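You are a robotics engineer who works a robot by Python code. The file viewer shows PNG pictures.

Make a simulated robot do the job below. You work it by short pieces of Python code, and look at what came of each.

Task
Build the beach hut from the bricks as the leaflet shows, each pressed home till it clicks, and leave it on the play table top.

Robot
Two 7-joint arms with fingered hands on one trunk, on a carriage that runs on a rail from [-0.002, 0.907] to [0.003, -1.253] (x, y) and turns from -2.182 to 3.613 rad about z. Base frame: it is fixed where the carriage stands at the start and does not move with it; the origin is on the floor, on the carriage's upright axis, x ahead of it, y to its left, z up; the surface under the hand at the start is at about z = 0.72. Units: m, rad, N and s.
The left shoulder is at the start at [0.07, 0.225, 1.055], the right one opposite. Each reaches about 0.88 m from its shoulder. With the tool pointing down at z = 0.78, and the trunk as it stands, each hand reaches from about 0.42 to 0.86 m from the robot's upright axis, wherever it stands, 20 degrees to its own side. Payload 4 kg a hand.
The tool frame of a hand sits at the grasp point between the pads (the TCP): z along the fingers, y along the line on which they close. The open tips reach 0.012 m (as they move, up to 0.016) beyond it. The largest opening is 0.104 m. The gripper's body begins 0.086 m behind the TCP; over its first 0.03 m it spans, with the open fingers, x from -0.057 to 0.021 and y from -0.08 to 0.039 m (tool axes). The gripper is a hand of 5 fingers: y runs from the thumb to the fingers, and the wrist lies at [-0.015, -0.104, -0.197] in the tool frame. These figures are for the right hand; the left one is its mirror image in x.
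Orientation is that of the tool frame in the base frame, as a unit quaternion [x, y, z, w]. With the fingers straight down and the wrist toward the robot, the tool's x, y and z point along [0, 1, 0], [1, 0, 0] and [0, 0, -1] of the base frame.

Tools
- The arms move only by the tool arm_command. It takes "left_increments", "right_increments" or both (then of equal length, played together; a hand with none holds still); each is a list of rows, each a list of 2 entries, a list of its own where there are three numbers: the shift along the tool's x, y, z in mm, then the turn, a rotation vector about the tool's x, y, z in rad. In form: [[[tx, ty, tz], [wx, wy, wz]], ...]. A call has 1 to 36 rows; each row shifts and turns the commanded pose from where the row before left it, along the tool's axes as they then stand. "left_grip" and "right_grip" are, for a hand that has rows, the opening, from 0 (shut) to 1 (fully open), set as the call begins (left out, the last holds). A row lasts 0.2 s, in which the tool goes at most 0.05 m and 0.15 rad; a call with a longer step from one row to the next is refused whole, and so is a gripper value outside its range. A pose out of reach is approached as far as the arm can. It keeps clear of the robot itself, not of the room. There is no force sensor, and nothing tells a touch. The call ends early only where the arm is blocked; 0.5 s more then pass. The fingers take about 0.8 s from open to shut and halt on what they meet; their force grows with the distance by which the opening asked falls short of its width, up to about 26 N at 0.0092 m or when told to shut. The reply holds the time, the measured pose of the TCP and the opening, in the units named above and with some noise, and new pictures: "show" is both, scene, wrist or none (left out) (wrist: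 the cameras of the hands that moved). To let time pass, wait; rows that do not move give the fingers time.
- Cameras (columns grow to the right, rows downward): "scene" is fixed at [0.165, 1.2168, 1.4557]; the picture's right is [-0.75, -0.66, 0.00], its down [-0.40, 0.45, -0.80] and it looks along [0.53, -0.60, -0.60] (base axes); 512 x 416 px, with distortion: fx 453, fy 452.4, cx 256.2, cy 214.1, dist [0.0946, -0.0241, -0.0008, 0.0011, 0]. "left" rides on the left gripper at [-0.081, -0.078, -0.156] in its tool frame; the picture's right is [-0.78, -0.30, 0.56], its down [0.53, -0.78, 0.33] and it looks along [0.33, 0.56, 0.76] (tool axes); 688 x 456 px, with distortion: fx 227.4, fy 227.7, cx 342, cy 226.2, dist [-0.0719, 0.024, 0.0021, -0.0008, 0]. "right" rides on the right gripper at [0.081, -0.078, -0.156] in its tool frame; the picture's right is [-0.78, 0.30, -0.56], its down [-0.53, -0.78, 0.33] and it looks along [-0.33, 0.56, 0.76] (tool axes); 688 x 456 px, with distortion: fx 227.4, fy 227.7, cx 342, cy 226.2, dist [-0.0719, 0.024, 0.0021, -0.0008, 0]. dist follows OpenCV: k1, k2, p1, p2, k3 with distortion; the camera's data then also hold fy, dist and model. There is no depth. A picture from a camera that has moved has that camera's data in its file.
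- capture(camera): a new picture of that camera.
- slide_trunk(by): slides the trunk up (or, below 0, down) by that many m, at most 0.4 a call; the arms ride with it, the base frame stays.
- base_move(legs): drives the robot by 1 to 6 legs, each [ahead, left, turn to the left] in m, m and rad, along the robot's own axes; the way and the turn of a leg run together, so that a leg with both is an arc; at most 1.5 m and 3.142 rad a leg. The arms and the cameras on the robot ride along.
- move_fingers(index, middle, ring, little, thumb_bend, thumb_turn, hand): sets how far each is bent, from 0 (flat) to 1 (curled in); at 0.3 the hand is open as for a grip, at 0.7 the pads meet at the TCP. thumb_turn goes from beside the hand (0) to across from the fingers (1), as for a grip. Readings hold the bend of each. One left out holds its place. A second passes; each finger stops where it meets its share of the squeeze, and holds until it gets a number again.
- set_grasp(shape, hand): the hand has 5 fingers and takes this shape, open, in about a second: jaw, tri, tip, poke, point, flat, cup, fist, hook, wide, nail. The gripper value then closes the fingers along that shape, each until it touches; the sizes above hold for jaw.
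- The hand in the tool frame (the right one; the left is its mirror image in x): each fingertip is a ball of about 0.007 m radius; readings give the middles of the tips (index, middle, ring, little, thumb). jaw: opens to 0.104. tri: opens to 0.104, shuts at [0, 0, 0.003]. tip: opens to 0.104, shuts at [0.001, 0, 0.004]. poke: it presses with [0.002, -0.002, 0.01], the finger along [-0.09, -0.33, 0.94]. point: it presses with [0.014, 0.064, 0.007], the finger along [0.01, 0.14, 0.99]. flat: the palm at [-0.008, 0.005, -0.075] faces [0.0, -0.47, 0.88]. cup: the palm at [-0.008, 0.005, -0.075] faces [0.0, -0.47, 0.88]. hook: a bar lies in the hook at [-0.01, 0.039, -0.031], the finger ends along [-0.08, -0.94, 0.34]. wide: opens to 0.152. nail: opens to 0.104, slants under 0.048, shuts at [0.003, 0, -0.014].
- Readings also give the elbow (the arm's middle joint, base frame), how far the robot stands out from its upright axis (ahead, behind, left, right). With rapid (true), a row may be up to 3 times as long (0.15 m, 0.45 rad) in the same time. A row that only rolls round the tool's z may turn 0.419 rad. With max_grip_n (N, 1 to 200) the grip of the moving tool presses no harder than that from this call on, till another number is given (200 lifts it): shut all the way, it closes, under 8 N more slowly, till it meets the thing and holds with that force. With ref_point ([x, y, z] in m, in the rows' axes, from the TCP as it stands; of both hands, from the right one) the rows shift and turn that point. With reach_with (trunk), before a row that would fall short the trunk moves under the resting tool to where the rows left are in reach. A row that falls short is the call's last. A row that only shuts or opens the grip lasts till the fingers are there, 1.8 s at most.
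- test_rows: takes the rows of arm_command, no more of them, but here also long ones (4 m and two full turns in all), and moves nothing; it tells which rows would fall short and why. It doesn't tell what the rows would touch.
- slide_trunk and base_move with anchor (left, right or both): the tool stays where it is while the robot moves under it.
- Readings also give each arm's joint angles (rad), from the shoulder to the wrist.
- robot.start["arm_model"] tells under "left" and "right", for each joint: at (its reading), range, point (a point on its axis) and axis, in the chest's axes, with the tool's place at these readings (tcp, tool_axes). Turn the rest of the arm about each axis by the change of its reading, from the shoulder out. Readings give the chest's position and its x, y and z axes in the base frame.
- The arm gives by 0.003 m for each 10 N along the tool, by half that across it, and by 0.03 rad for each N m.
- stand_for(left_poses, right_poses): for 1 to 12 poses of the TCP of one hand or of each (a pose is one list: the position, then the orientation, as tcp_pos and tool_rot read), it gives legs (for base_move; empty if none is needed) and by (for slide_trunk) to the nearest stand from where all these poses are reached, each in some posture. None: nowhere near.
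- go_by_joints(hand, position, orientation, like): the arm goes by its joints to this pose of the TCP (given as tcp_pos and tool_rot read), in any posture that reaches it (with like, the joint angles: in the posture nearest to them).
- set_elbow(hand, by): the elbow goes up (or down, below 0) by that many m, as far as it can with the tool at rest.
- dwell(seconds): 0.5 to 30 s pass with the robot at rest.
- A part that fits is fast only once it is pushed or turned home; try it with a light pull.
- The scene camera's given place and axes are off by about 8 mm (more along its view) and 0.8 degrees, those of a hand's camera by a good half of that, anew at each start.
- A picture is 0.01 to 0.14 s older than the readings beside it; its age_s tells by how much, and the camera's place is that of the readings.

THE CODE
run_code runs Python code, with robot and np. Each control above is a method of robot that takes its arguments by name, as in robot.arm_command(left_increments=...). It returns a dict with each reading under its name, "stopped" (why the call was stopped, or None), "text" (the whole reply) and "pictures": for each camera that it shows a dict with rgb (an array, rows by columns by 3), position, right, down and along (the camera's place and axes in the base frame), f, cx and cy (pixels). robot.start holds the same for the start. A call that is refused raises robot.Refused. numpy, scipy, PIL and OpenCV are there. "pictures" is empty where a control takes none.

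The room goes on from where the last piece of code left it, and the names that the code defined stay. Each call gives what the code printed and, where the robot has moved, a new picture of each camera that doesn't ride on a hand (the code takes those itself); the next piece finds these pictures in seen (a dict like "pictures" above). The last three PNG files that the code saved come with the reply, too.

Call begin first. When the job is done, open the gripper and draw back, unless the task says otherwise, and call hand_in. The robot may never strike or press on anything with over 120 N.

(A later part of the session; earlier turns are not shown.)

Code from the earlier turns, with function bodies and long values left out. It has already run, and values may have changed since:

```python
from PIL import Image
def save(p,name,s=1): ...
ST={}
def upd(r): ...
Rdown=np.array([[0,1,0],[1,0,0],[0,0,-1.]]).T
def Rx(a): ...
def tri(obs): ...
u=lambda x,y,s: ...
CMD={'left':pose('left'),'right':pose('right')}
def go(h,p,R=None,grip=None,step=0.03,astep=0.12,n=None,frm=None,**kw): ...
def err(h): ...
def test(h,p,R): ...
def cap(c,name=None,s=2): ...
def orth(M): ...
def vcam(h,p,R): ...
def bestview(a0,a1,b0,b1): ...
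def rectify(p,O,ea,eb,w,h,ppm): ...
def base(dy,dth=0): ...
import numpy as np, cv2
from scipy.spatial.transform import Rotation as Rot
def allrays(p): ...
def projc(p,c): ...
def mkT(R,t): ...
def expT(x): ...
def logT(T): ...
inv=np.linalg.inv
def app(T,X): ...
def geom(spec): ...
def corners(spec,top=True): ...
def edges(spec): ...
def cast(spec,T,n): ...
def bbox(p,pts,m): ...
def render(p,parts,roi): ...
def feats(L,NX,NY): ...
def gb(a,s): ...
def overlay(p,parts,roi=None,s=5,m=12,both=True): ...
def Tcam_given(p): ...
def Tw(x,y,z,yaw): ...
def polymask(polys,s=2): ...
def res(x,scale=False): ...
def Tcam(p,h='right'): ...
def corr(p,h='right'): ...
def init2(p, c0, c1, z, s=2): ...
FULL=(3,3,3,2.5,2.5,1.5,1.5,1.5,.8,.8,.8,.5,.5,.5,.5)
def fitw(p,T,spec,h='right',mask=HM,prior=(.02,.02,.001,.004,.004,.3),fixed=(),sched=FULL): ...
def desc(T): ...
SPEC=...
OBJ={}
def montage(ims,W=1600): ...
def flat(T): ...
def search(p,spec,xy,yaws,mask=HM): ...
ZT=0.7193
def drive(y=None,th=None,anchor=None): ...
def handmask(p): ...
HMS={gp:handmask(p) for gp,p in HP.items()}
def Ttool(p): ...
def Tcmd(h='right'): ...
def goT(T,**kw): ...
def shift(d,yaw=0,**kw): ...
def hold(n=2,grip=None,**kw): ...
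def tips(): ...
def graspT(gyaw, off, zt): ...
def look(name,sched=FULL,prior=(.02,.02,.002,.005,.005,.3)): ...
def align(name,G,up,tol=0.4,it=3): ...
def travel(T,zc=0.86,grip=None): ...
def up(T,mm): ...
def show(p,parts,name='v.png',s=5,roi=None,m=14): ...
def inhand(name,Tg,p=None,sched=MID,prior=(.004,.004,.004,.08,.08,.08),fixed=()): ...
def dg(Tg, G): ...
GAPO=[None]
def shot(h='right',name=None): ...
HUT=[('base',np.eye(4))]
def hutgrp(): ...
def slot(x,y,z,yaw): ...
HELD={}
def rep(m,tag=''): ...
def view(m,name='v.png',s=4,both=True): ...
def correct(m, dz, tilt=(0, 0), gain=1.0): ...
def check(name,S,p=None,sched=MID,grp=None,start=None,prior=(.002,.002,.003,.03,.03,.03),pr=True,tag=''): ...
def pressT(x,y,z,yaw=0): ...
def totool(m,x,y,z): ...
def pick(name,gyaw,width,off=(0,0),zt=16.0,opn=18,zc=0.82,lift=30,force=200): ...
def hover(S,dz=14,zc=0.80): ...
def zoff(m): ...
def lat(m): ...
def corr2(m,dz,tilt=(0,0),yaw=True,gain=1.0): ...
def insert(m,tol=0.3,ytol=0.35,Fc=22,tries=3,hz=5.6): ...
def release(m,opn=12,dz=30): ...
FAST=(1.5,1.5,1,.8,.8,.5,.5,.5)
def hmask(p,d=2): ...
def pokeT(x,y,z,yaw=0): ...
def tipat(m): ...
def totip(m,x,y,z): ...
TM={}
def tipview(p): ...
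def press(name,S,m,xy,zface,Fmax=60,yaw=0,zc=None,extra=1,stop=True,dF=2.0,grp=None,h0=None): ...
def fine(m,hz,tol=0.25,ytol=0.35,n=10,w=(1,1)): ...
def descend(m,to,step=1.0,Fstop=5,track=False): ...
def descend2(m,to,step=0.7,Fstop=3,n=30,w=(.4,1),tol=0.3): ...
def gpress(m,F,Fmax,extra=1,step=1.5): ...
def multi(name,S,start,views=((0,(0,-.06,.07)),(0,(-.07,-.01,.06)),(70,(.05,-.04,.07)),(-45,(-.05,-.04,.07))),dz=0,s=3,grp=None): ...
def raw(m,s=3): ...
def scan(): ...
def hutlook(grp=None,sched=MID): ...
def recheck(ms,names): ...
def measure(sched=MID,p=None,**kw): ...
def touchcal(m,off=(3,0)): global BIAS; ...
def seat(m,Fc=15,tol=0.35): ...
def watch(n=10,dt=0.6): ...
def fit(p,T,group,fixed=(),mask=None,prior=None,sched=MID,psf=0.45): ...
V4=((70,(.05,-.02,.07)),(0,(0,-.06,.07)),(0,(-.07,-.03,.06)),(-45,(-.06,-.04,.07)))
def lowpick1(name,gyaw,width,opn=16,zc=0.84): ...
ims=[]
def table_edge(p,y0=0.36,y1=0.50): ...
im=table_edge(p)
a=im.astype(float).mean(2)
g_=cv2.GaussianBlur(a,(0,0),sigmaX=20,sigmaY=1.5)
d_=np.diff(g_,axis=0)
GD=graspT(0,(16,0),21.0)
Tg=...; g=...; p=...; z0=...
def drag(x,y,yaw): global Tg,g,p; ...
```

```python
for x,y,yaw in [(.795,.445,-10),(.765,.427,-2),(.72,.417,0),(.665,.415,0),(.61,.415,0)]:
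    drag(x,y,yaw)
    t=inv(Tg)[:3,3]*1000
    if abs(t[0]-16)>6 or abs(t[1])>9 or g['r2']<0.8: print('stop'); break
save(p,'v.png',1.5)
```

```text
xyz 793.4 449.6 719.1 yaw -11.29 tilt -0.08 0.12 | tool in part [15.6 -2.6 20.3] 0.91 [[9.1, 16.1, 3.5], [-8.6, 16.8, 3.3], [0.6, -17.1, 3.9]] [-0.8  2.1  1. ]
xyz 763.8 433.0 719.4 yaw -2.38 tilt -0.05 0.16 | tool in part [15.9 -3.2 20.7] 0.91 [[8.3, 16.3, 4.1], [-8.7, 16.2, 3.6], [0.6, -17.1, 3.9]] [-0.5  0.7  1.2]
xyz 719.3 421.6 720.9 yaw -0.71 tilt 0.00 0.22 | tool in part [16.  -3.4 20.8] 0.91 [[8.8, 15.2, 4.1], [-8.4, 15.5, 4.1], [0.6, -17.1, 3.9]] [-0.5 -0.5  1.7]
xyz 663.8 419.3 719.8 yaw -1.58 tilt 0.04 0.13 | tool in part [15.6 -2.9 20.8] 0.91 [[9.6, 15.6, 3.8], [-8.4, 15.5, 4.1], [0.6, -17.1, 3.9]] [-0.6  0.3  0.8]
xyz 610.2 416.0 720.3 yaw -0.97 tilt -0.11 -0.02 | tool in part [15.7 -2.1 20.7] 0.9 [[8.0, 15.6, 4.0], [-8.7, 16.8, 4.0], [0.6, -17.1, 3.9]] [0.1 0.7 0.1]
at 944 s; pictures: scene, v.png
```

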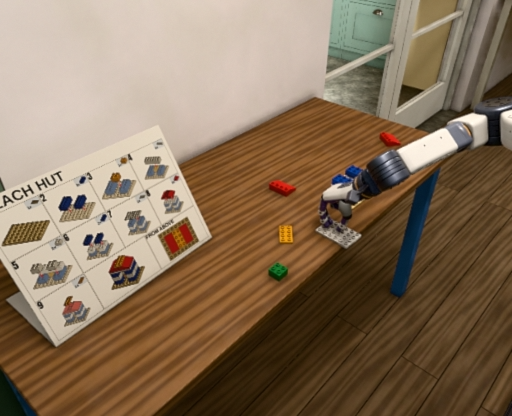

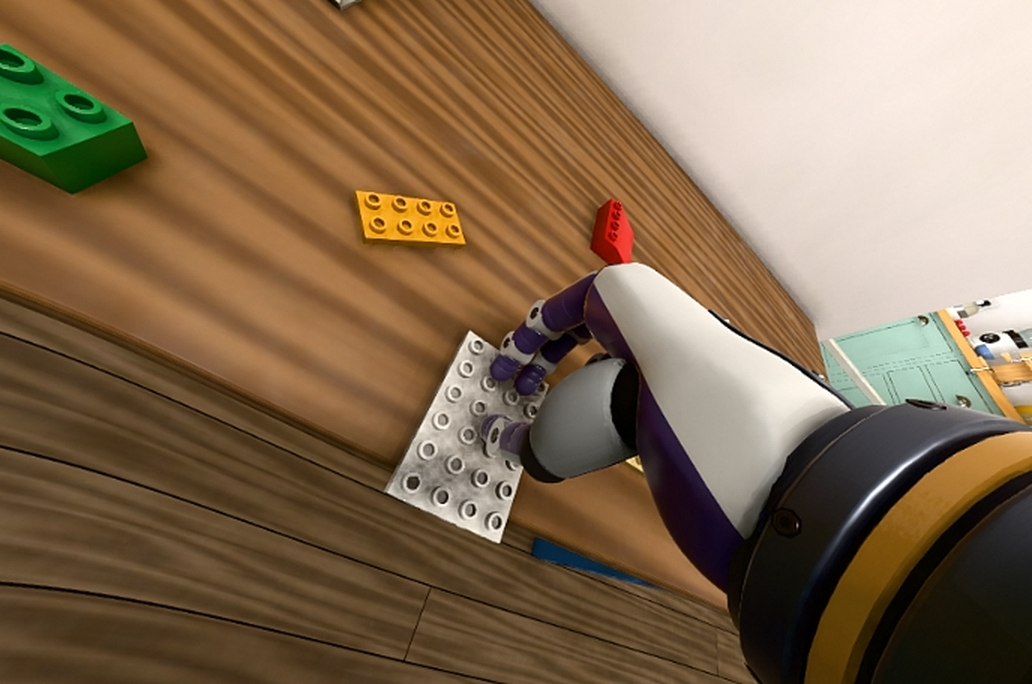

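```python
drag(.5895,.415,0)
shift([0,0,5],step=0.002); shift([0,0,30],step=0.01)
p,g=look('wpl'); print(desc(g['W']),g['r2'])
Image.fromarray(rectify(corr(p),np.array([0.65,0.50,ZT]),np.array([0,-1.,0]),np.array([-1.,0,0]),0.14,0.12,5000)).save('v.png')
GE=graspT(-90,(-33.5,0),8.0)
T=up(flat(OBJ['wpl'])@GE,40); print(T)
print(test('right',T[:3,3],T[:3,:3]))
q=Rot.from_matrix(T[:3,:3]).as_quat()
print(robot.stand_for(right_poses=[[*T[:3,3],*q],[*(T[:3,3]-[0,0,.04]),*q]])['text'])
```

```text
xyz 590.3 418.1 719.9 yaw -0.66 tilt -0.30 0.15 | tool in part [15.  -2.5 20.6] 0.89 [[8.7, 15.3, 4.0], [-8.1, 16.2, 3.0], [0.6, -17.1, 3.9]] [-0.1  1.7  3. ]
xyz 586.1 418.8 719.0 yaw -1.44 tilt -0.05 0.08 0.9190215825938235
[[ 0.9997 -0.0252  0.      0.5526]
 [-0.0252 -0.9997  0.      0.4196]
 [ 0.      0.     -1.      0.767 ]
 [ 0.      0.      0.      1.    ]]
right hand would fall short: row 11 (row 11: joint 6, 7 at its end (1 is at the shoulder); short by 0.005 m and 0.105 rad; another posture of the arm reaches the last pose; with reach_with the robot looks for a place from which the rows are in reach)
right fingertips at the last pose, as now bent (base frame): [[0.56, 0.405, 0.763], [0.542, 0.405, 0.763], [0.527, 0.429, 0.822], [0.516, 0.43, 0.829], [0.552, 0.438, 0.764]]
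legs: []
by: 0.0
at 949 s; pictures: scene, v.png
```

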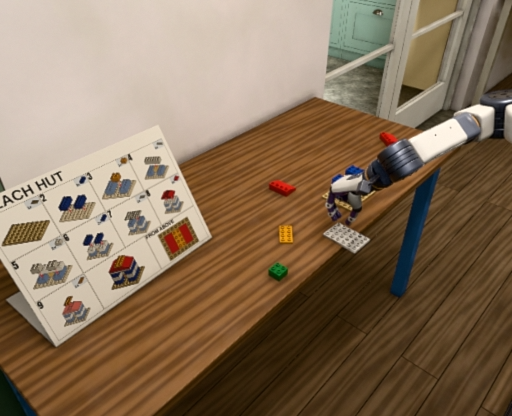

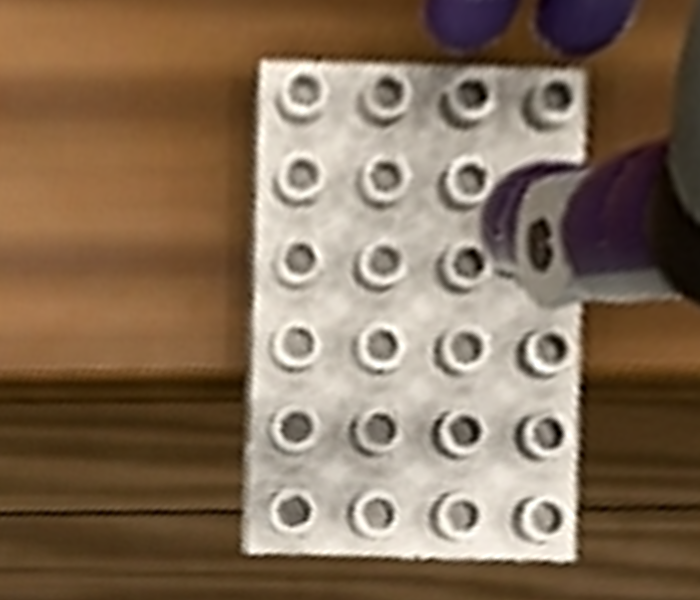

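```python
go('right',[0.58,0.42,0.84],Rdown)
drive(y=0.70,anchor='right'); drive(th=8,anchor='right'); print(ST['robot x, y, heading'],ST['right_tcp_pos'],ST['right_joint angles'],ST['right_elbow'])
GE=graspT(-90,(-30.5,0),8.0)
for h_ in (100,40,0):
    T=up(flat(OBJ['wpl'])@GE,h_); print(h_,test('right',T[:3,3],T[:3,:3])[:200])
print(test('right',[0.686,0.22,0.80],Rdown)[:200])
```

```text
[-0.0031, 0.7002, 0.14] [0.5794, 0.4197, 0.8397] [0.656, 1.126, -0.517, 2.019, 0.873, -1.424, 0.759] [0.2494, 0.1991, 0.9437]
100 every row is in reach
right fingertips at the last pose, as now bent (base frame): [[0.565, 0.404, 0.823], [0.547, 0.405, 0.823], [0.532, 0.428, 0.882], [0.521, 0.43, 0.889], [0.557, 0.438, 0.824]]
40 every row is in reach
right fingertips at the last pose, as now bent (base frame): [[0.565, 0.404, 0.763], [0.547, 0.405, 0.763], [0.532, 0.428, 0.822], [0.521, 0.429, 0.829], [0.557, 0.437, 0.764]]
0 every row is in reach
right fingertips at the last pose, as now bent (base frame): [[0.565, 0.404, 0.723], [0.547, 0.405, 0.723], [0.532, 0.428, 0.782], [0.521, 0.429, 0.789], [0.557, 0.437, 0.724]]
every row is in reach
right fingertips at the last pose, as now bent (base frame): [[0.703, 0.23, 0.797], [0.703, 0.212, 0.797], [0.68, 0.196, 0.856], [0.679, 0.185, 0.863], [0.67, 0.221, 0.798]]
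at 959 s; pictures: scene
```

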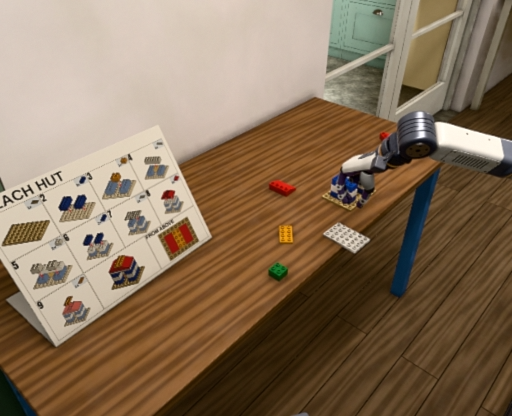

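```python
GE=graspT(-90,(-30.5,0),7.3)
travel(up(flat(OBJ['wpl'])@GE,35),zc=0.83,grip=80/104)
p,g,ok=align('wpl',GE,35,tol=0.8,it=2); assert ok
shift([0,0,-25],step=0.01)
p,g,ok=align('wpl',GE,8,tol=0.6,it=2); assert ok
shift([0,0,-6],step=0.003)
p,g,ok=align('wpl',GE,0,tol=0.5,it=2); assert ok
p,g=inhand('wpl',inv(GE)); print('open',dg(g['G'],GE),round(g['r2'],2),tips(),ST['right_joint angles'])
show(p,[(SPEC['wpl'],g['T'])],m=20,s=3)
```

```text
wpl r2 0.88 xyz 585.9 418.2 719.1 yaw -1.67 tilt -0.01 -0.42 | corr [-1.91 -1.37  0.14] [ 0.02  0.39 -0.13]
wpl r2 0.87 xyz 585.4 417.8 720.2 yaw -1.65 tilt 0.12 -0.34 | corr [ 0.42 -0.59  0.2 ] [-0.13 -0.34 -0.14]
wpl r2 0.86 xyz 585.1 417.5 720.1 yaw -1.66 tilt 0.06 -0.19 | corr [ 0.61 -0.64 -1.71] [-0.08 -0.4  -0.14]
wpl r2 0.87 xyz 584.7 417.8 720.4 yaw -1.61 tilt 0.03 -0.17 | corr [-0.31  0.08  0.16] [-0.09  0.32  0.38]
wpl r2 0.86 xyz 585.6 418.8 719.7 yaw -1.65 tilt -0.07 -0.05 | corr [-0.02  0.   -2.47] [ 0.29 -0.05 -0.18]
wpl r2 0.86 xyz 584.6 418.3 719.9 yaw -1.55 tilt 0.13 -0.06 | corr [ 0.14 -0.04  0.65] [-0.19 -0.44 -0.16]
open dev mm [-0.15 -0.12 -0.68] deg [-0.1   0.28 -0.13] 0.86 [[9.2, 47.7, 3.7], [-9.7, 46.4, 3.8], [0.8, -47.6, 3.0]] [1.503, 0.848, -1.885, 1.705, 1.155, -1.782, 2.646]
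at 971 s; pictures: scene, v.png
```

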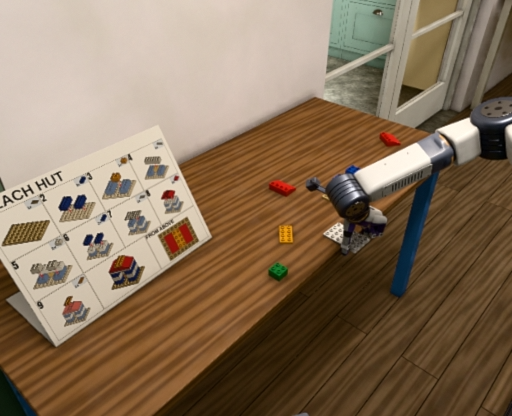

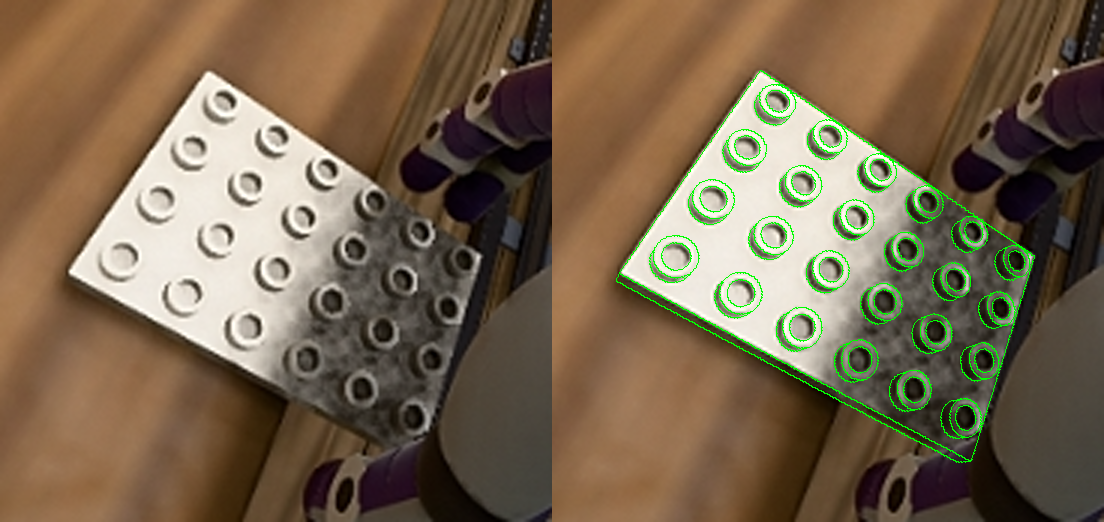

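```python
shift([0,0,-1.0])
hold(3,grip=69/104); hold(5,grip=0.0,max_grip_n=12); GAPO[0]=0.06
p,g=inhand('wpl',g['G']); print('shut',dg(g['G'],GE),round(g['r2'],2),ST['right_finger_gap'],tips())
shift([0,0,2],step=0.002); p,g=inhand('wpl',g['G']); print('lift',dg(g['G'],GE),round(g['r2'],2),ST['right_finger_gap'],tips(),desc(Tcam(p)@g['T']))
x=logT(GE@g['G'])
if abs(x[2])<0.0015 and np.abs(np.degrees(x[3:5])).max()<3:
    shift([0,0,6],step=0.003); shift([45,0,4],step=0.012)
    p,g=inhand('wpl',g['G']); print('lift',dg(g['G'],GE),round(g['r2'],2),ST['right_finger_gap'],tips(),desc(Tcam(p)@g['T']))
    HELD.update(name='wpl',G=g['G'],G0=GE,width=64,e=0.3); watch(5)
show(p,[(SPEC['wpl'],g['T'])],m=20,s=3)
```

```text
shut dev mm [-0.25 -0.02  0.39] deg [-0.01  0.05  1.05] 0.87 0.058 [[8.8, 35.7, 3.6], [-7.5, 37.3, 3.7], [-1.4, -36.9, 3.0]]
lift dev mm [-0.27 -0.   -0.08] deg [0.01 0.9  1.05] 0.87 0.058 [[8.8, 35.7, 3.6], [-7.5, 37.3, 3.7], [-1.4, -36.9, 3.0]] xyz 584.6 418.6 721.6 yaw -0.45 tilt 0.04 0.51
lift dev mm [ 0.04 -0.16 -0.02] deg [0.02 0.93 0.55] 0.85 0.058 [[8.8, 35.7, 3.6], [-7.5, 37.3, 3.7], [-0.3, -36.6, 3.6]] xyz 629.0 418.1 731.0 yaw -0.89 tilt 0.12 0.62
[[ 0.04 -0.12  0.02  0.04  0.91  0.54]
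 [ 0.04 -0.12  0.02  0.05  0.9   0.54]
 [ 0.04 -0.13  0.02  0.05  0.91  0.54]
 [ 0.04 -0.13  0.02  0.04  0.91  0.54]
 [ 0.72 -0.9   0.07 -0.05  0.33 -1.15]]
[[8.8, 35.7, 3.6], [-9.5, 36.2, 4.2], [2.3, -36.4, 3.0]] 0.058
at 981 s; pictures: scene, v.png
```

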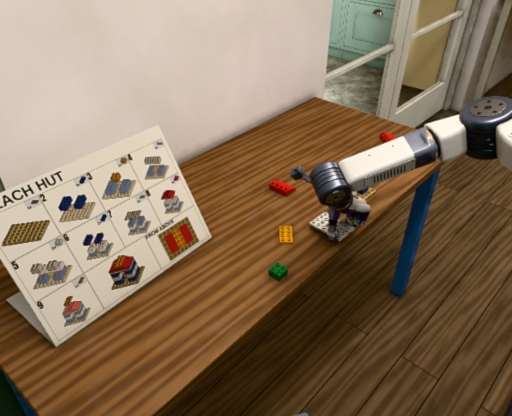

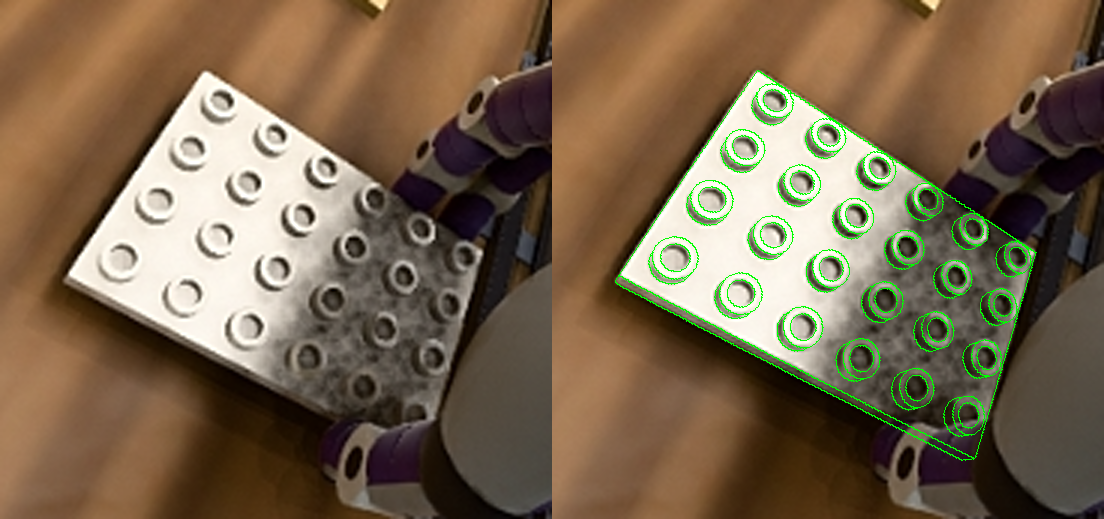

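```python
go('right',[0.62,0.42,0.82],step=0.015)
m=hover(slot(0,0,64.0,90),dz=16,zc=0.825)
view(m,s=3); print(ST['right_joint angles'])
```

```text
hover d [-0.29  0.94 16.66] rot [-0.33 -0.87  0.69] | tool [ -0.46 -29.38  87.86] cmdz 87.68 | r2 0.90 0.92 | plate 685.2 252.7
[1.625, 1.264, -1.824, 1.267, 1.513, -0.742, 0.215]
at 988 s; pictures: scene, v.png
```

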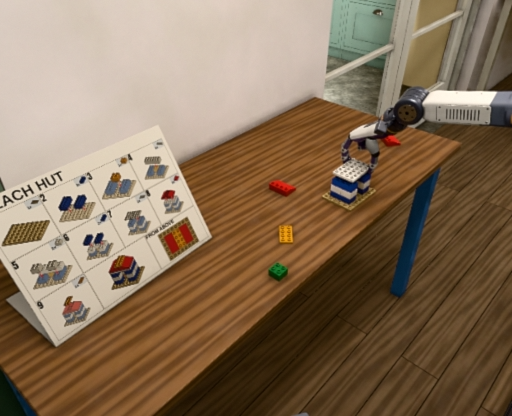

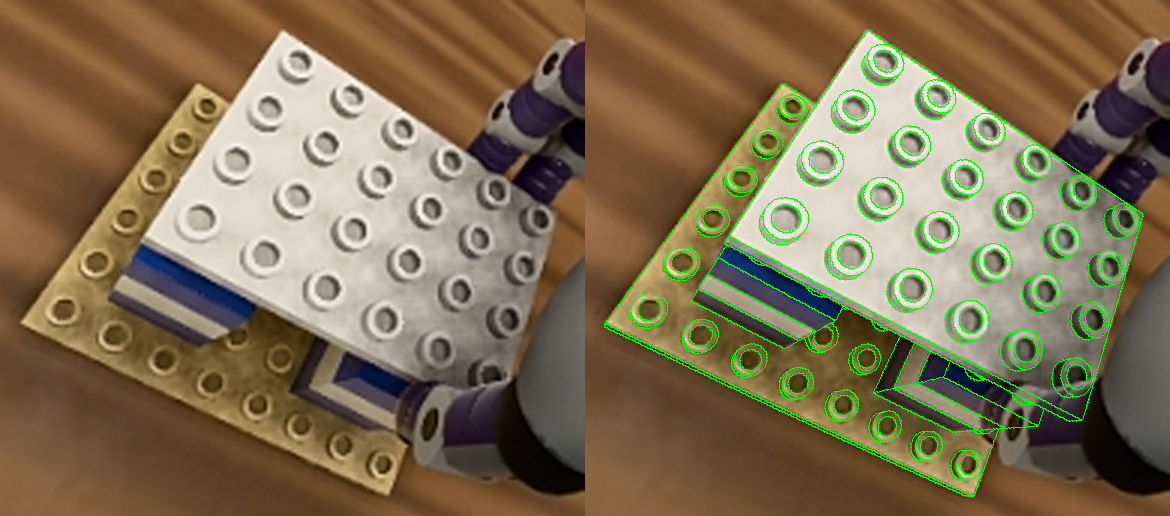

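```python
BIAS=np.array([0.2,0.05])
corr2(m,8,tilt=m['rv'][:2]*0.9); m=measure(); rep(m,'a')
m,F,ok=seat(m,Fc=8); print(ok,dg(HELD['G'],GE),tips())
view(m,s=3);
```

```text
a d [-0.11  0.56  8.25] rot [-0.72  0.04  0.48] | tool [  0.2  -29.99  79.44] cmdz 78.87 | r2 0.90 0.92 | plate 684.4 251.2
c d [-0.21  0.35  5.45] rot [-0.86 -0.19 -0.09] | tool [ -0.2  -30.23  76.67] cmdz 76.11 | r2 0.90 0.92 | plate 684.6 253.1
c d [0.91 0.67 5.31] rot [-0.84  0.2  -1.27] | tool [ -0.11 -30.1   76.84] cmdz 76.11 | r2 0.90 0.92 | plate 684.6 253.1
c d [-0.45 -1.6   5.52] rot [-0.28  0.32  1.01] | tool [ -0.38 -31.58  76.66] cmdz 76.11 | r2 0.89 0.93 | plate 685.4 251.2
c d [-0.27  0.03  5.31] rot [-0.75  0.42  0.47] | tool [ -0.33 -30.18  76.65] cmdz 76.11 | r2 0.90 0.93 | plate 684.1 252.7
c d [ 3.95 -1.97  3.59] rot [1.16 4.55 0.4 ] | tool [  4.29 -32.4   73.98] cmdz 76.11 | r2 0.84 0.92 | plate 686.5 250.9
c d [-1.35  0.73  7.  ] rot [-1.46  0.34 -0.69] | tool [ -2.09 -29.52  78.75] cmdz 78.03 | r2 0.90 0.93 | plate 683.9 251.2
F -1 d [-0.64  0.09  5.82] rot [-1.4   0.23 -0.67] | tool [ -1.42 -30.16  77.58] cmdz 77.23 | r2 0.90 0.93 | plate 684.5 250.2
F -2 d [-0.55  0.21  5.13] rot [-0.51  0.35 -0.02] | tool [ -0.93 -30.04  76.45] cmdz 76.43 | r2 0.90 0.93 | plate 684.2 252.3
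F  1 d [-0.6   0.19  5.21] rot [-0.61  0.31 -0.01] | tool [ -0.97 -30.07  76.58] cmdz 75.63 | r2 0.90 0.93 | plate 684.1 252.3
F  0 d [-0.58  0.22  4.7 ] rot [0.01 0.29 0.1 ] | tool [ -0.86 -30.13  75.65] cmdz 74.83 | r2 0.90 0.92 | plate 685.9 252.4
F  2 d [-0.59  0.25  4.54] rot [0.09 0.12 0.08] | tool [ -0.93 -30.06  75.29] cmdz 74.03 | r2 0.90 0.92 | plate 686.1 251.9
F  3 d [-0.54  0.26  4.33] rot [ 0.26 -0.05  0.08] | tool [ -0.93 -30.02  74.89] cmdz 73.23 | r2 0.90 0.92 | plate 686.9 251.7
F  3 d [-0.53  0.26  4.34] rot [ 0.27 -0.01  0.07] | tool [ -0.92 -30.04  74.91] cmdz 73.23 | r2 0.91 0.92 | plate 686.9 251.7
F  3 d [-0.53  0.27  4.35] rot [ 0.24 -0.01  0.07] | tool [ -0.92 -30.02  74.9 ] cmdz 73.23 | r2 0.91 0.92 | plate 686.9 251.7
F  3 d [-0.53  0.25  4.24] rot [ 0.19 -0.05  0.07] | tool [ -0.79 -30.03  74.78] cmdz 73.23 | r2 0.90 0.92 | plate 688.1 252.7
F  3 d [-0.54  0.24  4.28] rot [0.22 0.01 0.08] | tool [ -0.79 -30.06  74.82] cmdz 73.23 | r2 0.91 0.92 | plate 688.1 252.7
F  3 d [-0.55  0.27  4.23] rot [ 0.19 -0.04  0.08] | tool [ -0.83 -30.03  74.79] cmdz 73.23 | r2 0.90 0.92 | plate 688.9 253.5
F  3 d [-0.62  0.28  4.37] rot [ 0.2  -0.04  0.08] | tool [ -0.87 -30.17  74.88] cmdz 73.23 | r2 0.91 0.92 | plate 689.2 253.3
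F  3 d [-0.59  0.26  4.36] rot [ 0.21 -0.02  0.07] | tool [ -0.85 -30.21  74.85] cmdz 73.23 | r2 0.91 0.92 | plate 690.5 252.1
F  3 d [-0.61  0.22  4.37] rot [ 0.24 -0.07  0.07] | tool [ -0.89 -30.22  74.85] cmdz 73.23 | r2 0.90 0.92 | plate 690.9 250.9
F  3 d [-0.61  0.23  4.4 ] rot [ 0.24 -0.04  0.07] | tool [ -0.88 -30.22  74.88] cmdz 73.23 | r2 0.91 0.92 | plate 690.9 250.9
F  3 d [-0.57  0.21  4.36] rot [ 0.26 -0.05  0.08] | tool [ -0.78 -30.22  74.72] cmdz 73.23 | r2 0.90 0.92 | plate 692.2 251.4
F  3 d [-0.56  0.17  4.33] rot [ 0.3  -0.06  0.08] | tool [ -0.8  -30.2   74.74] cmdz 73.23 | r2 0.90 0.92 | plate 692.3 251.4
F  2 d [-0.58  0.19  4.28] rot [ 0.25 -0.11  0.06] | tool [ -0.77 -30.24  74.64] cmdz 73.23 | r2 0.90 0.92 | plate 693.3 251.2
F  5 d [-0.55  0.16  4.31] rot [ 0.28 -0.11  0.06] | tool [ -0.73 -30.44  74.66] cmdz 72.43 | r2 0.90 0.93 | plate 693.6 251.0
F  2 d [-0.55  0.2   4.36] rot [ 0.33 -0.08  0.09] | tool [ -0.79 -30.41  74.62] cmdz 73.23 | r2 0.90 0.92 | plate 693.8 250.8
F  5 d [-0.57  0.19  4.35] rot [ 0.32 -0.08  0.06] | tool [ -0.82 -30.42  74.6 ] cmdz 72.43 | r2 0.90 0.92 | plate 693.8 250.8
F  5 d [-0.56  0.24  4.36] rot [ 0.28 -0.09  0.07] | tool [ -0.79 -30.33  74.61] cmdz 72.43 | r2 0.90 0.92 | plate 695.0 251.1
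False dev mm [ 0.01 -0.    0.85] deg [-0.1  -0.4   0.75] [[8.8, 35.7, 3.6], [-8.8, 35.7, 4.4], [0.7, -37.1, 2.6]]
at 1016 s; pictures: scene, v.png
```

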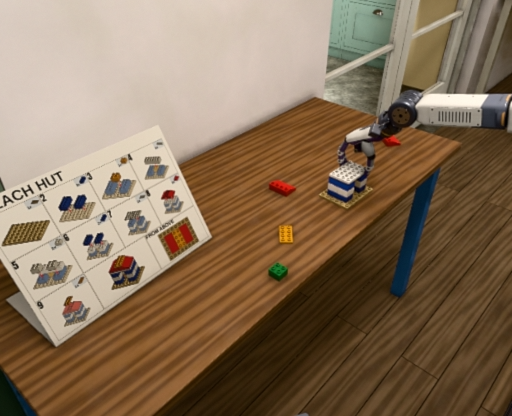

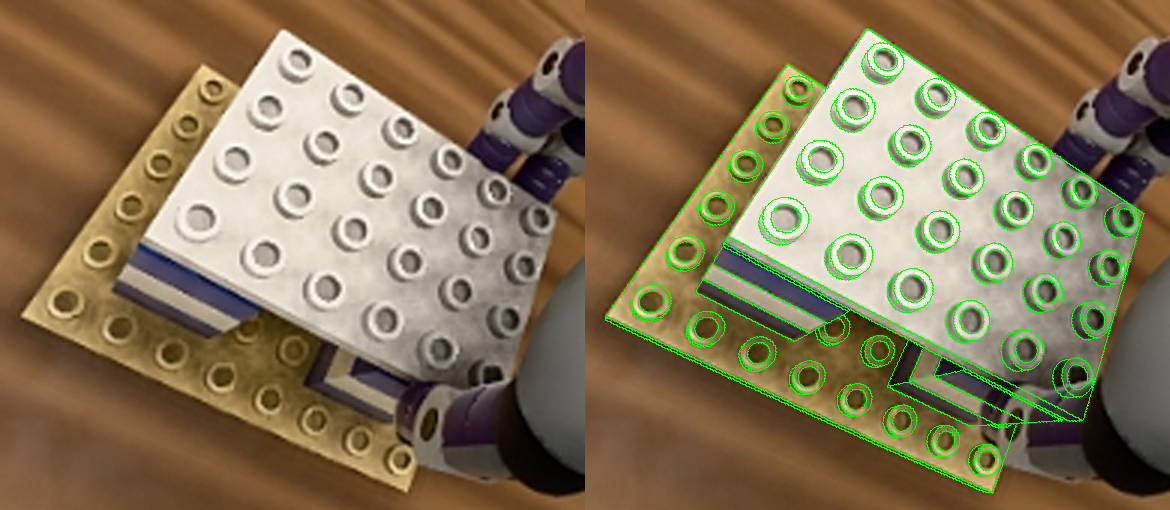

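```python
z0=zoff(m)-F*.3
for i in range(3):
    shift([0,0,-1.2]); m=measure(FAST); F=(zoff(m)-z0)/.3; rep(m,'F%3.0f'%F); print('    ',dg(HELD['G'],GE))
shift([0,0,F*.3-0.8],step=0.002)
m=release(m,opn=14); S=HELD['slot']
V5=((45,(.03,-.05,.07)),(0,(0,-.06,.07)),(0,(-.07,-.04,.06)),(-45,(-.06,-.04,.07)))
drive(y=0.5,anchor='right'); drive(th=30,anchor='right')
m=multi('wpl',S,up(S,3.5),views=V4,dz=0.045)
```

```text
F  7 d [-0.54  0.22  4.13] rot [ 0.42 -0.37  0.1 ] | tool [ -0.8  -30.35  74.  ] cmdz 71.23 | r2 0.90 0.92 | plate 695.9 250.3
     dev mm [-0.01 -0.    1.2 ] deg [-0.19 -0.48  0.78]
F 10 d [-0.51  0.15  4.09] rot [ 0.42 -0.37  0.1 ] | tool [ -0.77 -30.38  73.88] cmdz 70.03 | r2 0.90 0.92 | plate 696.0 250.3
     dev mm [-0.04 -0.01  1.25] deg [-0.2  -0.43  0.76]
F 13 d [-0.53  0.19  4.12] rot [ 0.51 -0.46  0.09] | tool [ -0.46 -30.44  73.38] cmdz 68.83 | r2 0.90 0.93 | plate 694.3 251.3
     dev mm [0.06 0.32 1.78] deg [-0.2  -0.51  0.74]
rel d [-0.48  0.31  3.87] rot [ 0.33 -0.42  0.03] | tool [ -0.86 -30.87 101.96] cmdz 101.86 | r2 0.91 0.93 | plate 695.9 250.4
 d [-0.25  0.14  3.93] rot [ 0.71 -0.01  0.11] | tool [ 49.81 -18.41 114.83] cmdz 114.80 | r2 0.88 0.96 | plate 696.0 250.3
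 d [-0.59  0.19  4.27] rot [ 0.39 -0.68  0.  ] | tool [ -0.22 -58.85 117.26] cmdz 115.98 | r2 0.92 0.94 | plate 694.6 250.6
 d [-0.2   0.17  3.48] rot [ 0.18 -0.78 -0.  ] | tool [-72.72 -31.24 103.85] cmdz 104.80 | r2 0.89 0.94 | plate 695.2 251.7
 d [-0.05 -0.    3.26] rot [ 0.16 -0.69  0.08] | tool [-61.29 -38.74 114.27] cmdz 115.29 | r2 0.90 0.95 | plate 695.8 251.5
ALL [-0.25  0.17  3.64] [ 0.36 -0.54  0.05]
at 1044 s; pictures: scene
```

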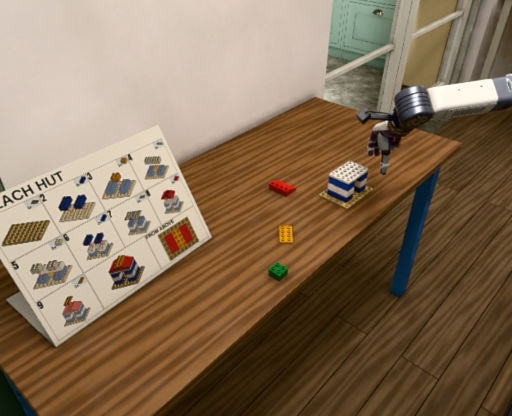

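```python
m=press('wpl',S,m,(-1,8),70.4,Fmax=42,zc=0.835,h0=3.5,dF=2.5)
m=press('wpl',S,m,(-1,-24),70.4,Fmax=68,h0=3.0,dF=2.0)
show(m['p'],m['parts'],s=3,m=5)
```

```text
p d [-0.37  0.28  3.36] rot [-0.06 -0.53  0.02] | tool [-1.33  7.93 88.7 ] cmdz 88.49 | r2 0.91 0.92 | plate 695.2 250.9
F  6 d [-0.32  0.25  3.31] rot [-0.15 -0.77  0.09] | tool [-1.73  7.78 85.47] cmdz 83.49 | r2 0.91 0.91 | plate 696.2 252.1
F 13 d [-0.32  0.23  3.23] rot [-0.42 -0.81  0.08] | tool [-1.33  8.05 85.03] cmdz 80.99 | r2 0.91 0.92 | plate 696.5 250.5
F 23 d [-0.28  0.17  3.05] rot [-0.7  -0.93  0.07] | tool [-1.32  8.59 84.5 ] cmdz 77.24 | r2 0.91 0.91 | plate 695.0 251.8
F 31 d [-0.32  0.19  3.04] rot [-0.7  -0.83  0.02] | tool [-1.24  8.59 84.39] cmdz 74.74 | r2 0.91 0.91 | plate 695.0 251.1
F 39 d [-0.25  0.17  2.87] rot [-0.8  -1.    0.05] | tool [-1.11  8.68 84.2 ] cmdz 72.24 | r2 0.91 0.91 | plate 697.7 252.0
F 47 d [-0.27  0.12  2.81] rot [-0.97 -0.89 -0.01] | tool [-0.88  8.79 84.02] cmdz 69.74 | r2 0.91 0.92 | plate 696.0 250.5
up d [-0.33  0.25  2.87] rot [-0.77 -0.68  0.08] | tool [-2.45  8.52 93.37] cmdz 92.81 | r2 0.91 0.91 | plate 696.9 252.0
p d [-0.44  0.28  3.39] rot [-0.56 -0.74 -0.02] | tool [ -0.66 -24.3   88.03] cmdz 87.65 | r2 0.90 0.91 | plate 695.8 250.7
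F  6 d [-0.48  0.29  3.38] rot [-0.46 -0.68  0.01] | tool [ -0.77 -24.3   85.71] cmdz 83.65 | r2 0.90 0.91 | plate 695.7 250.2
F 12 d [-0.5   0.34  3.47] rot [-0.61 -0.73 -0.04] | tool [ -1.15 -24.21  85.6 ] cmdz 81.65 | r2 0.90 0.92 | plate 695.8 250.1
F 20 d [-0.4   0.31  3.32] rot [-0.67 -0.76 -0.01] | tool [ -1.58 -24.2   85.08] cmdz 78.65 | r2 0.90 0.92 | plate 695.2 251.6
F 29 d [-0.45  0.21  3.29] rot [-0.27 -0.71 -0.03] | tool [ -1.12 -23.59  84.75] cmdz 75.65 | r2 0.90 0.92 | plate 696.3 251.8
F 34 d [-0.36  0.21  3.12] rot [-0.15 -0.74  0.04] | tool [  0.58 -22.43  83.1 ] cmdz 72.65 | r2 0.90 0.91 | plate 696.1 251.5
F 43 d [-0.37  0.19  3.09] rot [-0.09 -0.74  0.03] | tool [  0.69 -22.43  82.9 ] cmdz 69.65 | r2 0.90 0.91 | plate 694.9 251.9
F 52 d [-0.37  0.13  3.04] rot [ 0.   -0.86  0.05] | tool [  1.16 -22.3   82.51] cmdz 66.65 | r2 0.90 0.92 | plate 695.8 251.6
F 51 d [-0.3   0.23  1.93] rot [ 1.69 -1.41 -0.01] | tool [  2.41 -23.48  80.45] cmdz 64.65 | r2 0.89 0.92 | plate 695.9 252.5
F 61 d [-0.35  0.24  1.96] rot [ 1.75 -1.42 -0.  ] | tool [  0.11 -24.62  81.39] cmdz 62.65 | r2 0.89 0.92 | plate 696.3 251.1
F 66 d [-0.32  0.23  1.8 ] rot [ 1.61 -1.37 -0.06] | tool [  1.27 -23.61  80.88] cmdz 60.65 | r2 0.90 0.91 | plate 695.4 252.1
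F 73 d [-0.36  0.29  1.85] rot [ 1.71 -1.31 -0.03] | tool [  1.46 -23.46  80.83] cmdz 58.65 | r2 0.89 0.91 | plate 695.3 252.2
up d [-0.31  0.21  1.74] rot [ 1.72 -1.1  -0.04] | tool [ -0.72 -24.03  91.72] cmdz 89.45 | r2 0.90 0.91 | plate 696.5 252.2
at 1092 s; pictures: scene, v.png
```

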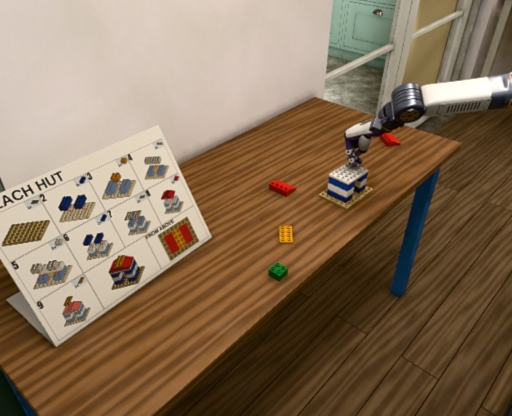

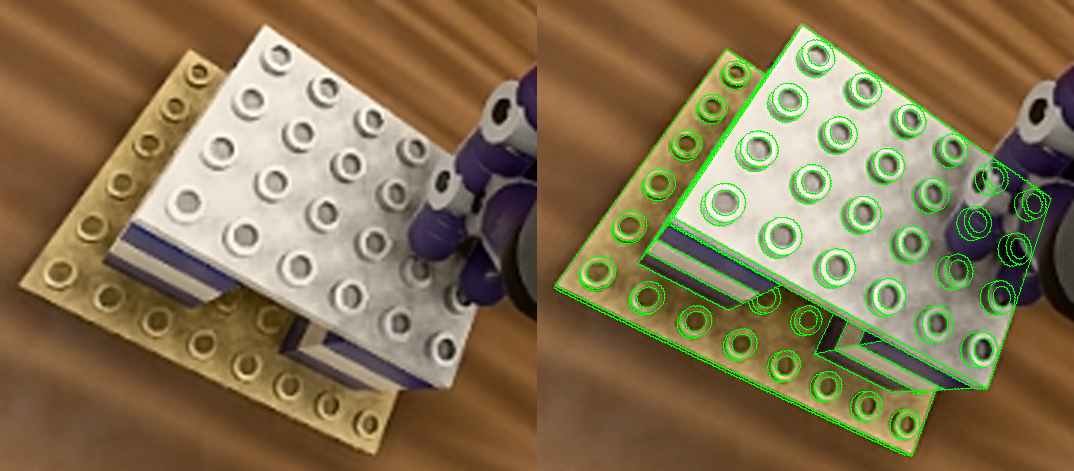

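```python
m=press('wpl',S,m,(-0.5,24),70.4,Fmax=76,h0=2.6,dF=2.0,extra=9)
show(m['p'],m['parts'],s=3,m=5)
```

```text
p d [-0.19  0.23  1.43] rot [ 1.33 -0.99  0.07] | tool [-1.08 24.18 88.29] cmdz 88.24 | r2 0.91 0.89 | plate 694.4 253.0
F  6 d [-0.19  0.33  1.71] rot [ 1.41 -1.04  0.12] | tool [-0.32 23.94 81.97] cmdz 80.24 | r2 0.92 0.91 | plate 695.8 251.9
F 11 d [-0.21  0.27  1.6 ] rot [ 1.38 -1.03  0.11] | tool [-0.04 24.12 81.67] cmdz 78.24 | r2 0.92 0.91 | plate 695.7 252.0
F 20 d [-0.23  0.33  1.74] rot [ 1.37 -1.07  0.12] | tool [ 0.33 24.24 81.4 ] cmdz 75.24 | r2 0.92 0.91 | plate 694.9 251.7
F 29 d [-0.22  0.27  1.54] rot [ 1.31 -1.1   0.07] | tool [ 0.92 24.44 80.93] cmdz 72.24 | r2 0.91 0.90 | plate 694.8 251.7
F 38 d [-0.2   0.33  1.66] rot [ 1.39 -1.13  0.18] | tool [ 1.44 24.62 80.65] cmdz 69.24 | r2 0.91 0.90 | plate 694.8 251.4
F 46 d [-0.19  0.26  1.55] rot [ 1.26 -1.27  0.15] | tool [ 2.05 24.81 80.13] cmdz 66.24 | r2 0.91 0.90 | plate 695.1 251.3
F 49 d [ 0.12 -0.39  0.04] rot [-1.3  -2.54 -0.14] | tool [ 2.17 25.12 77.96] cmdz 63.24 | r2 0.91 0.90 | plate 694.0 253.0
F 58 d [-0.06  0.04  0.29] rot [-0.95 -1.98  0.03] | tool [ 2.51 25.04 77.76] cmdz 60.24 | r2 0.91 0.91 | plate 696.8 251.5
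F 67 d [-0.15  0.06  0.31] rot [-1.04 -2.07 -0.02] | tool [ 1.46 24.83 78.38] cmdz 58.24 | r2 0.91 0.91 | plate 695.3 252.4
F 71 d [-0.16  0.13  0.21] rot [-1.03 -1.88 -0.01] | tool [ 2.96 25.07 77.5 ] cmdz 56.24 | r2 0.91 0.90 | plate 695.3 252.6
F 76 d [-0.06 -0.01  0.09] rot [-1.06 -1.82  0.02] | tool [ 3.23 24.64 77.24] cmdz 54.24 | r2 0.92 0.90 | plate 695.2 251.9
up d [-0.01 -0.08 -0.17] rot [-1.22 -1.72  0.  ] | tool [ 0.33 22.42 86.73] cmdz 86.18 | r2 0.92 0.90 | plate 695.7 253.5
at 1113 s; pictures: scene, v.png
```

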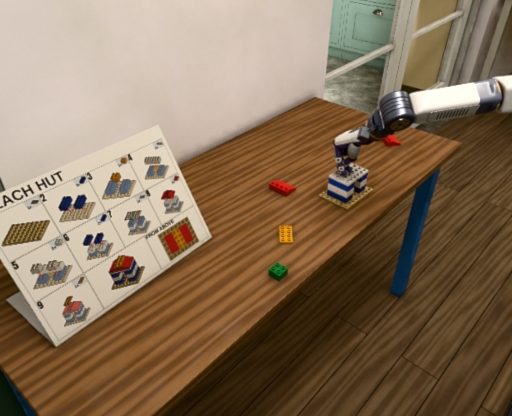

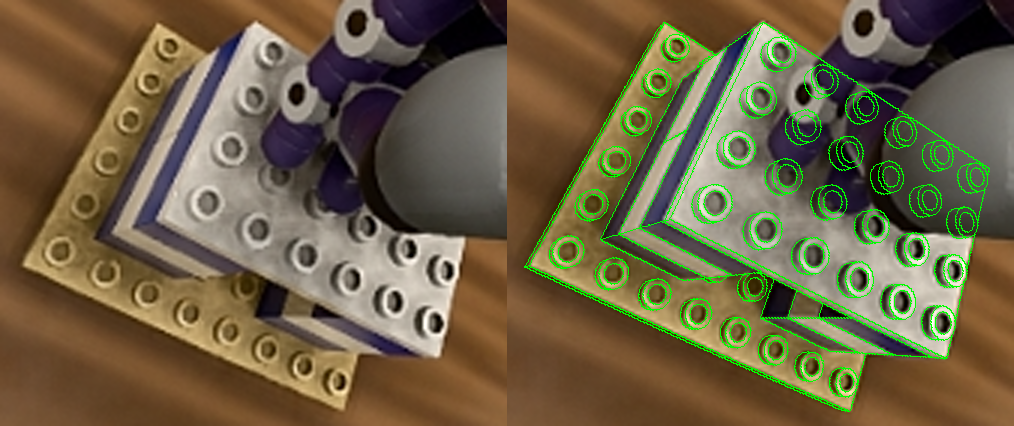

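```python
shift([0,0,5])
m=press('wpl',S,m,(15,-24),70.4,Fmax=70,h0=2.0,dF=2.5,extra=9)
shift([0,0,3])
m=press('wpl',S,m,(15,24),70.4,Fmax=70,h0=1.5,dF=2.5,extra=9)
shift([0,0,12],step=0.01,grip=.082/.104)
m=multi('wpl',S,S,views=V4,dz=0.045)
```

```text
p d [-0.31  0.32  0.48] rot [-0.65 -1.42 -0.03] | tool [ 15.64 -23.5   87.79] cmdz 85.86 | r2 0.92 0.90 | plate 694.7 254.0
F 11 d [-0.35  0.24  0.61] rot [-0.44 -1.35 -0.01] | tool [ 15.88 -23.43  83.71] cmdz 78.36 | r2 0.92 0.91 | plate 694.5 252.5
F 22 d [-0.37  0.2   0.58] rot [-0.46 -1.34 -0.02] | tool [ 16.49 -23.14  83.26] cmdz 74.61 | r2 0.92 0.90 | plate 694.9 252.9
F 33 d [-0.34  0.2   0.55] rot [-0.57 -1.41 -0.05] | tool [ 17.21 -22.71  82.8 ] cmdz 70.86 | r2 0.92 0.90 | plate 694.7 252.3
F 45 d [-0.34  0.13  0.51] rot [-0.45 -1.35 -0.06] | tool [ 17.71 -22.5   82.44] cmdz 67.11 | r2 0.92 0.90 | plate 694.7 252.3
F 56 d [-0.35  0.25  0.54] rot [-0.45 -1.29 -0.04] | tool [ 18.41 -22.    81.99] cmdz 63.36 | r2 0.92 0.90 | plate 693.7 251.6
F 62 d [-0.36  0.11  0.18] rot [-0.17 -0.93 -0.04] | tool [ 18.81 -21.94  81.31] cmdz 60.86 | r2 0.92 0.90 | plate 694.4 252.8
F 69 d [-0.37  0.24  0.16] rot [-0.15 -0.87 -0.04] | tool [ 19.22 -21.57  81.09] cmdz 58.36 | r2 0.92 0.90 | plate 694.3 252.9
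F 77 d [-0.34  0.19  0.1 ] rot [-0.14 -0.92 -0.04] | tool [ 19.61 -21.36  80.8 ] cmdz 55.86 | r2 0.91 0.90 | plate 694.7 254.0
up d [-0.37  0.2   0.23] rot [-0.16 -0.87 -0.02] | tool [ 15.47 -24.05  90.66] cmdz 87.86 | r2 0.92 0.90 | plate 695.0 251.6
p d [-0.19  0.03 -0.52] rot [-0.8  -0.89  0.  ] | tool [15.53 23.48 86.58] cmdz 85.37 | r2 0.92 0.89 | plate 695.3 253.5
F 11 d [-0.27  0.15 -0.22] rot [-0.63 -0.93  0.03] | tool [16.02 23.66 82.42] cmdz 77.87 | r2 0.92 0.89 | plate 694.6 253.3
F 22 d [-0.19  0.02 -0.32] rot [-0.73 -1.36  0.04] | tool [16.81 24.13 81.84] cmdz 74.12 | r2 0.92 0.90 | plate 693.8 253.8
F 34 d [-0.17 -0.02 -0.43] rot [-0.77 -1.12  0.04] | tool [16.99 24.19 81.63] cmdz 70.37 | r2 0.92 0.89 | plate 694.8 252.8
F 45 d [-0.24  0.13 -0.27] rot [-0.67 -0.88  0.04] | tool [17.69 24.58 81.26] cmdz 66.62 | r2 0.92 0.89 | plate 694.8 252.8
F 56 d [-0.23  0.14 -0.24] rot [-0.69 -0.95  0.06] | tool [18.58 25.15 80.75] cmdz 62.87 | r2 0.92 0.90 | plate 695.3 252.8
F 63 d [-0.16  0.01 -0.5 ] rot [-0.81 -0.86  0.04] | tool [18.95 25.36 80.42] cmdz 60.37 | r2 0.92 0.90 | plate 694.2 253.6
F 70 d [-0.21  0.08 -0.45] rot [-0.73 -0.89  0.07] | tool [19.52 25.67 79.99] cmdz 57.87 | r2 0.92 0.89 | plate 694.1 253.6
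F 78 d [-0.21  0.07 -0.43] rot [-0.73 -0.94  0.04] | tool [19.66 25.78 79.88] cmdz 55.37 | r2 0.92 0.90 | plate 694.7 253.7
up d [-0.19 -0.02 -0.6 ] rot [-0.89 -0.87  0.  ] | tool [15.85 23.75 90.43] cmdz 87.68 | r2 0.92 0.91 | plate 693.1 253.1
 d [-0.12  0.16  0.26] rot [ 0.31 -0.27  0.09] | tool [ 48.64 -16.79 117.75] cmdz 115.46 | r2 0.90 0.95 | plate 694.8 251.9
 d [-0.46  0.04  0.52] rot [ 0.01 -1.13 -0.06] | tool [ -0.97 -60.21 118.83] cmdz 115.11 | r2 0.92 0.94 | plate 693.4 253.2
 d [-0.23  0.19 -0.1 ] rot [-0.34 -0.91 -0.13] | tool [-73.01 -29.54 107.29] cmdz 104.93 | r2 0.89 0.93 | plate 695.8 254.3
 d [-0.06 -0.05 -0.04] rot [-0.31 -0.89 -0.01] | tool [-60.15 -38.01 118.53] cmdz 115.51 | r2 0.90 0.95 | plate 694.3 253.1
ALL [-0.2   0.11  0.07] [-0.07 -0.8  -0.02]
at 1161 s; pictures: scene
```

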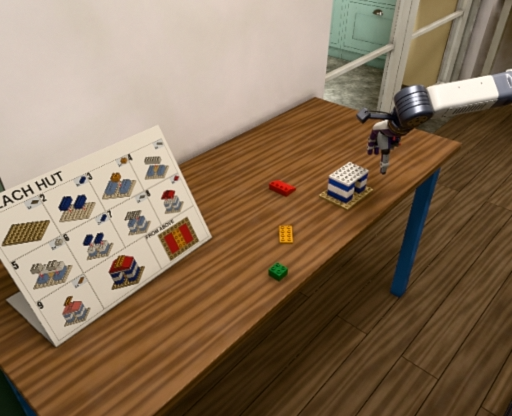

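```python
HUT.append(('wpl',S))
def lowpick1(name,gyaw,width,opn=16,zc=0.85,off=(0,0)):
    G=graspT(gyaw,off,13.0); GAPO[0]=None
    travel(up(flat(OBJ[name])@G,35),zc=zc,grip=(width+opn)/104)
    p,g,ok=align(name,G,35,tol=0.8,it=2)
    if not ok: raise Exception('align')
    shift([0,0,-28],step=0.012)
    p,g,ok=align(name,G,5,it=2,tol=0.6)
    if not ok: raise Exception('align')
    Tg=inv(up(G,5)); z0=None; L=[]
    for i in range(10):
        p,g=inhand(name,Tg,prior=(.004,.004,.004,.004,.004,.05)); Tg=g['G']; t=inv(Tg)[:3,3]*1000; o=t[2]-CMD['right'][0][2]*1000
        if z0 is None: z0=o
        F=(o-z0)/.3; print('tool in part',t.round(2),'F %.0f'%F,round(g['r2'],2),dg(Tg,G)); L.append(t[2])
        if F>6: break
        shift([0,0,-1])
    return G,Tg,p,g,F,np.mean(L[-2:])
G,Tg,p,g,F,tz=lowpick1('redA',90,64); print(tz)
show(p,[(SPEC['redA'],g['T'])],m=20,s=3)
```

```text
redA r2 0.79 xyz 843.5 356.0 719.4 yaw -87.31 tilt 0.22 -0.18 | corr [ 1.95 -2.82 -2.34] [-0.19  0.09 -0.54]
redA r2 0.80 xyz 842.8 356.9 720.1 yaw -87.29 tilt 0.13 -0.13 | corr [ 0.66  0.23 -0.28] [ 0.14 -0.34 -0.07]
redA r2 0.78 xyz 842.6 355.5 718.7 yaw -87.23 tilt 0.13 -0.40 | corr [ 0.83 -0.34 -3.05] [ 0.2  -0.39 -0.07]
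redA r2 0.79 xyz 842.2 354.9 719.0 yaw -87.19 tilt 0.13 -0.23 | corr [-0.    0.56  0.48] [0.19 0.22 0.04]
tool in part [ 0.6   0.02 17.36] F 0 0.8 dev mm [-0.61 -0.04 -4.36] deg [-0.05  0.01  0.05]
tool in part [ 0.67  0.05 17.4 ] F 3 0.79 dev mm [-0.65 -0.07 -4.4 ] deg [-0.06 -0.07  0.05]
tool in part [ 0.6  -0.03 16.52] F 4 0.78 dev mm [-0.6   0.01 -3.52] deg [-0.06 -0.    0.01]
tool in part [ 0.56 -0.04 15.16] F 3 0.77 dev mm [-0.56  0.02 -2.16] deg [-0.08 -0.01 -0.  ]
tool in part [ 0.48 -0.06 14.06] F 2 0.77 dev mm [-0.47  0.04 -1.06] deg [-0.08 -0.04 -0.02]
tool in part [ 0.39 -0.09 13.12] F 3 0.76 dev mm [-0.35  0.07 -0.12] deg [-0.09 -0.16  0.02]
tool in part [ 0.33 -0.08 12.81] F 5 0.77 dev mm [-0.28  0.04  0.18] deg [-0.2  -0.21  0.18]
tool in part [ 0.67 -0.13 12.6 ] F 7 0.76 dev mm [-0.62  0.07  0.4 ] deg [-0.28 -0.22  0.2 ]
12.706574378821404
at 1176 s; pictures: scene, v.png
```

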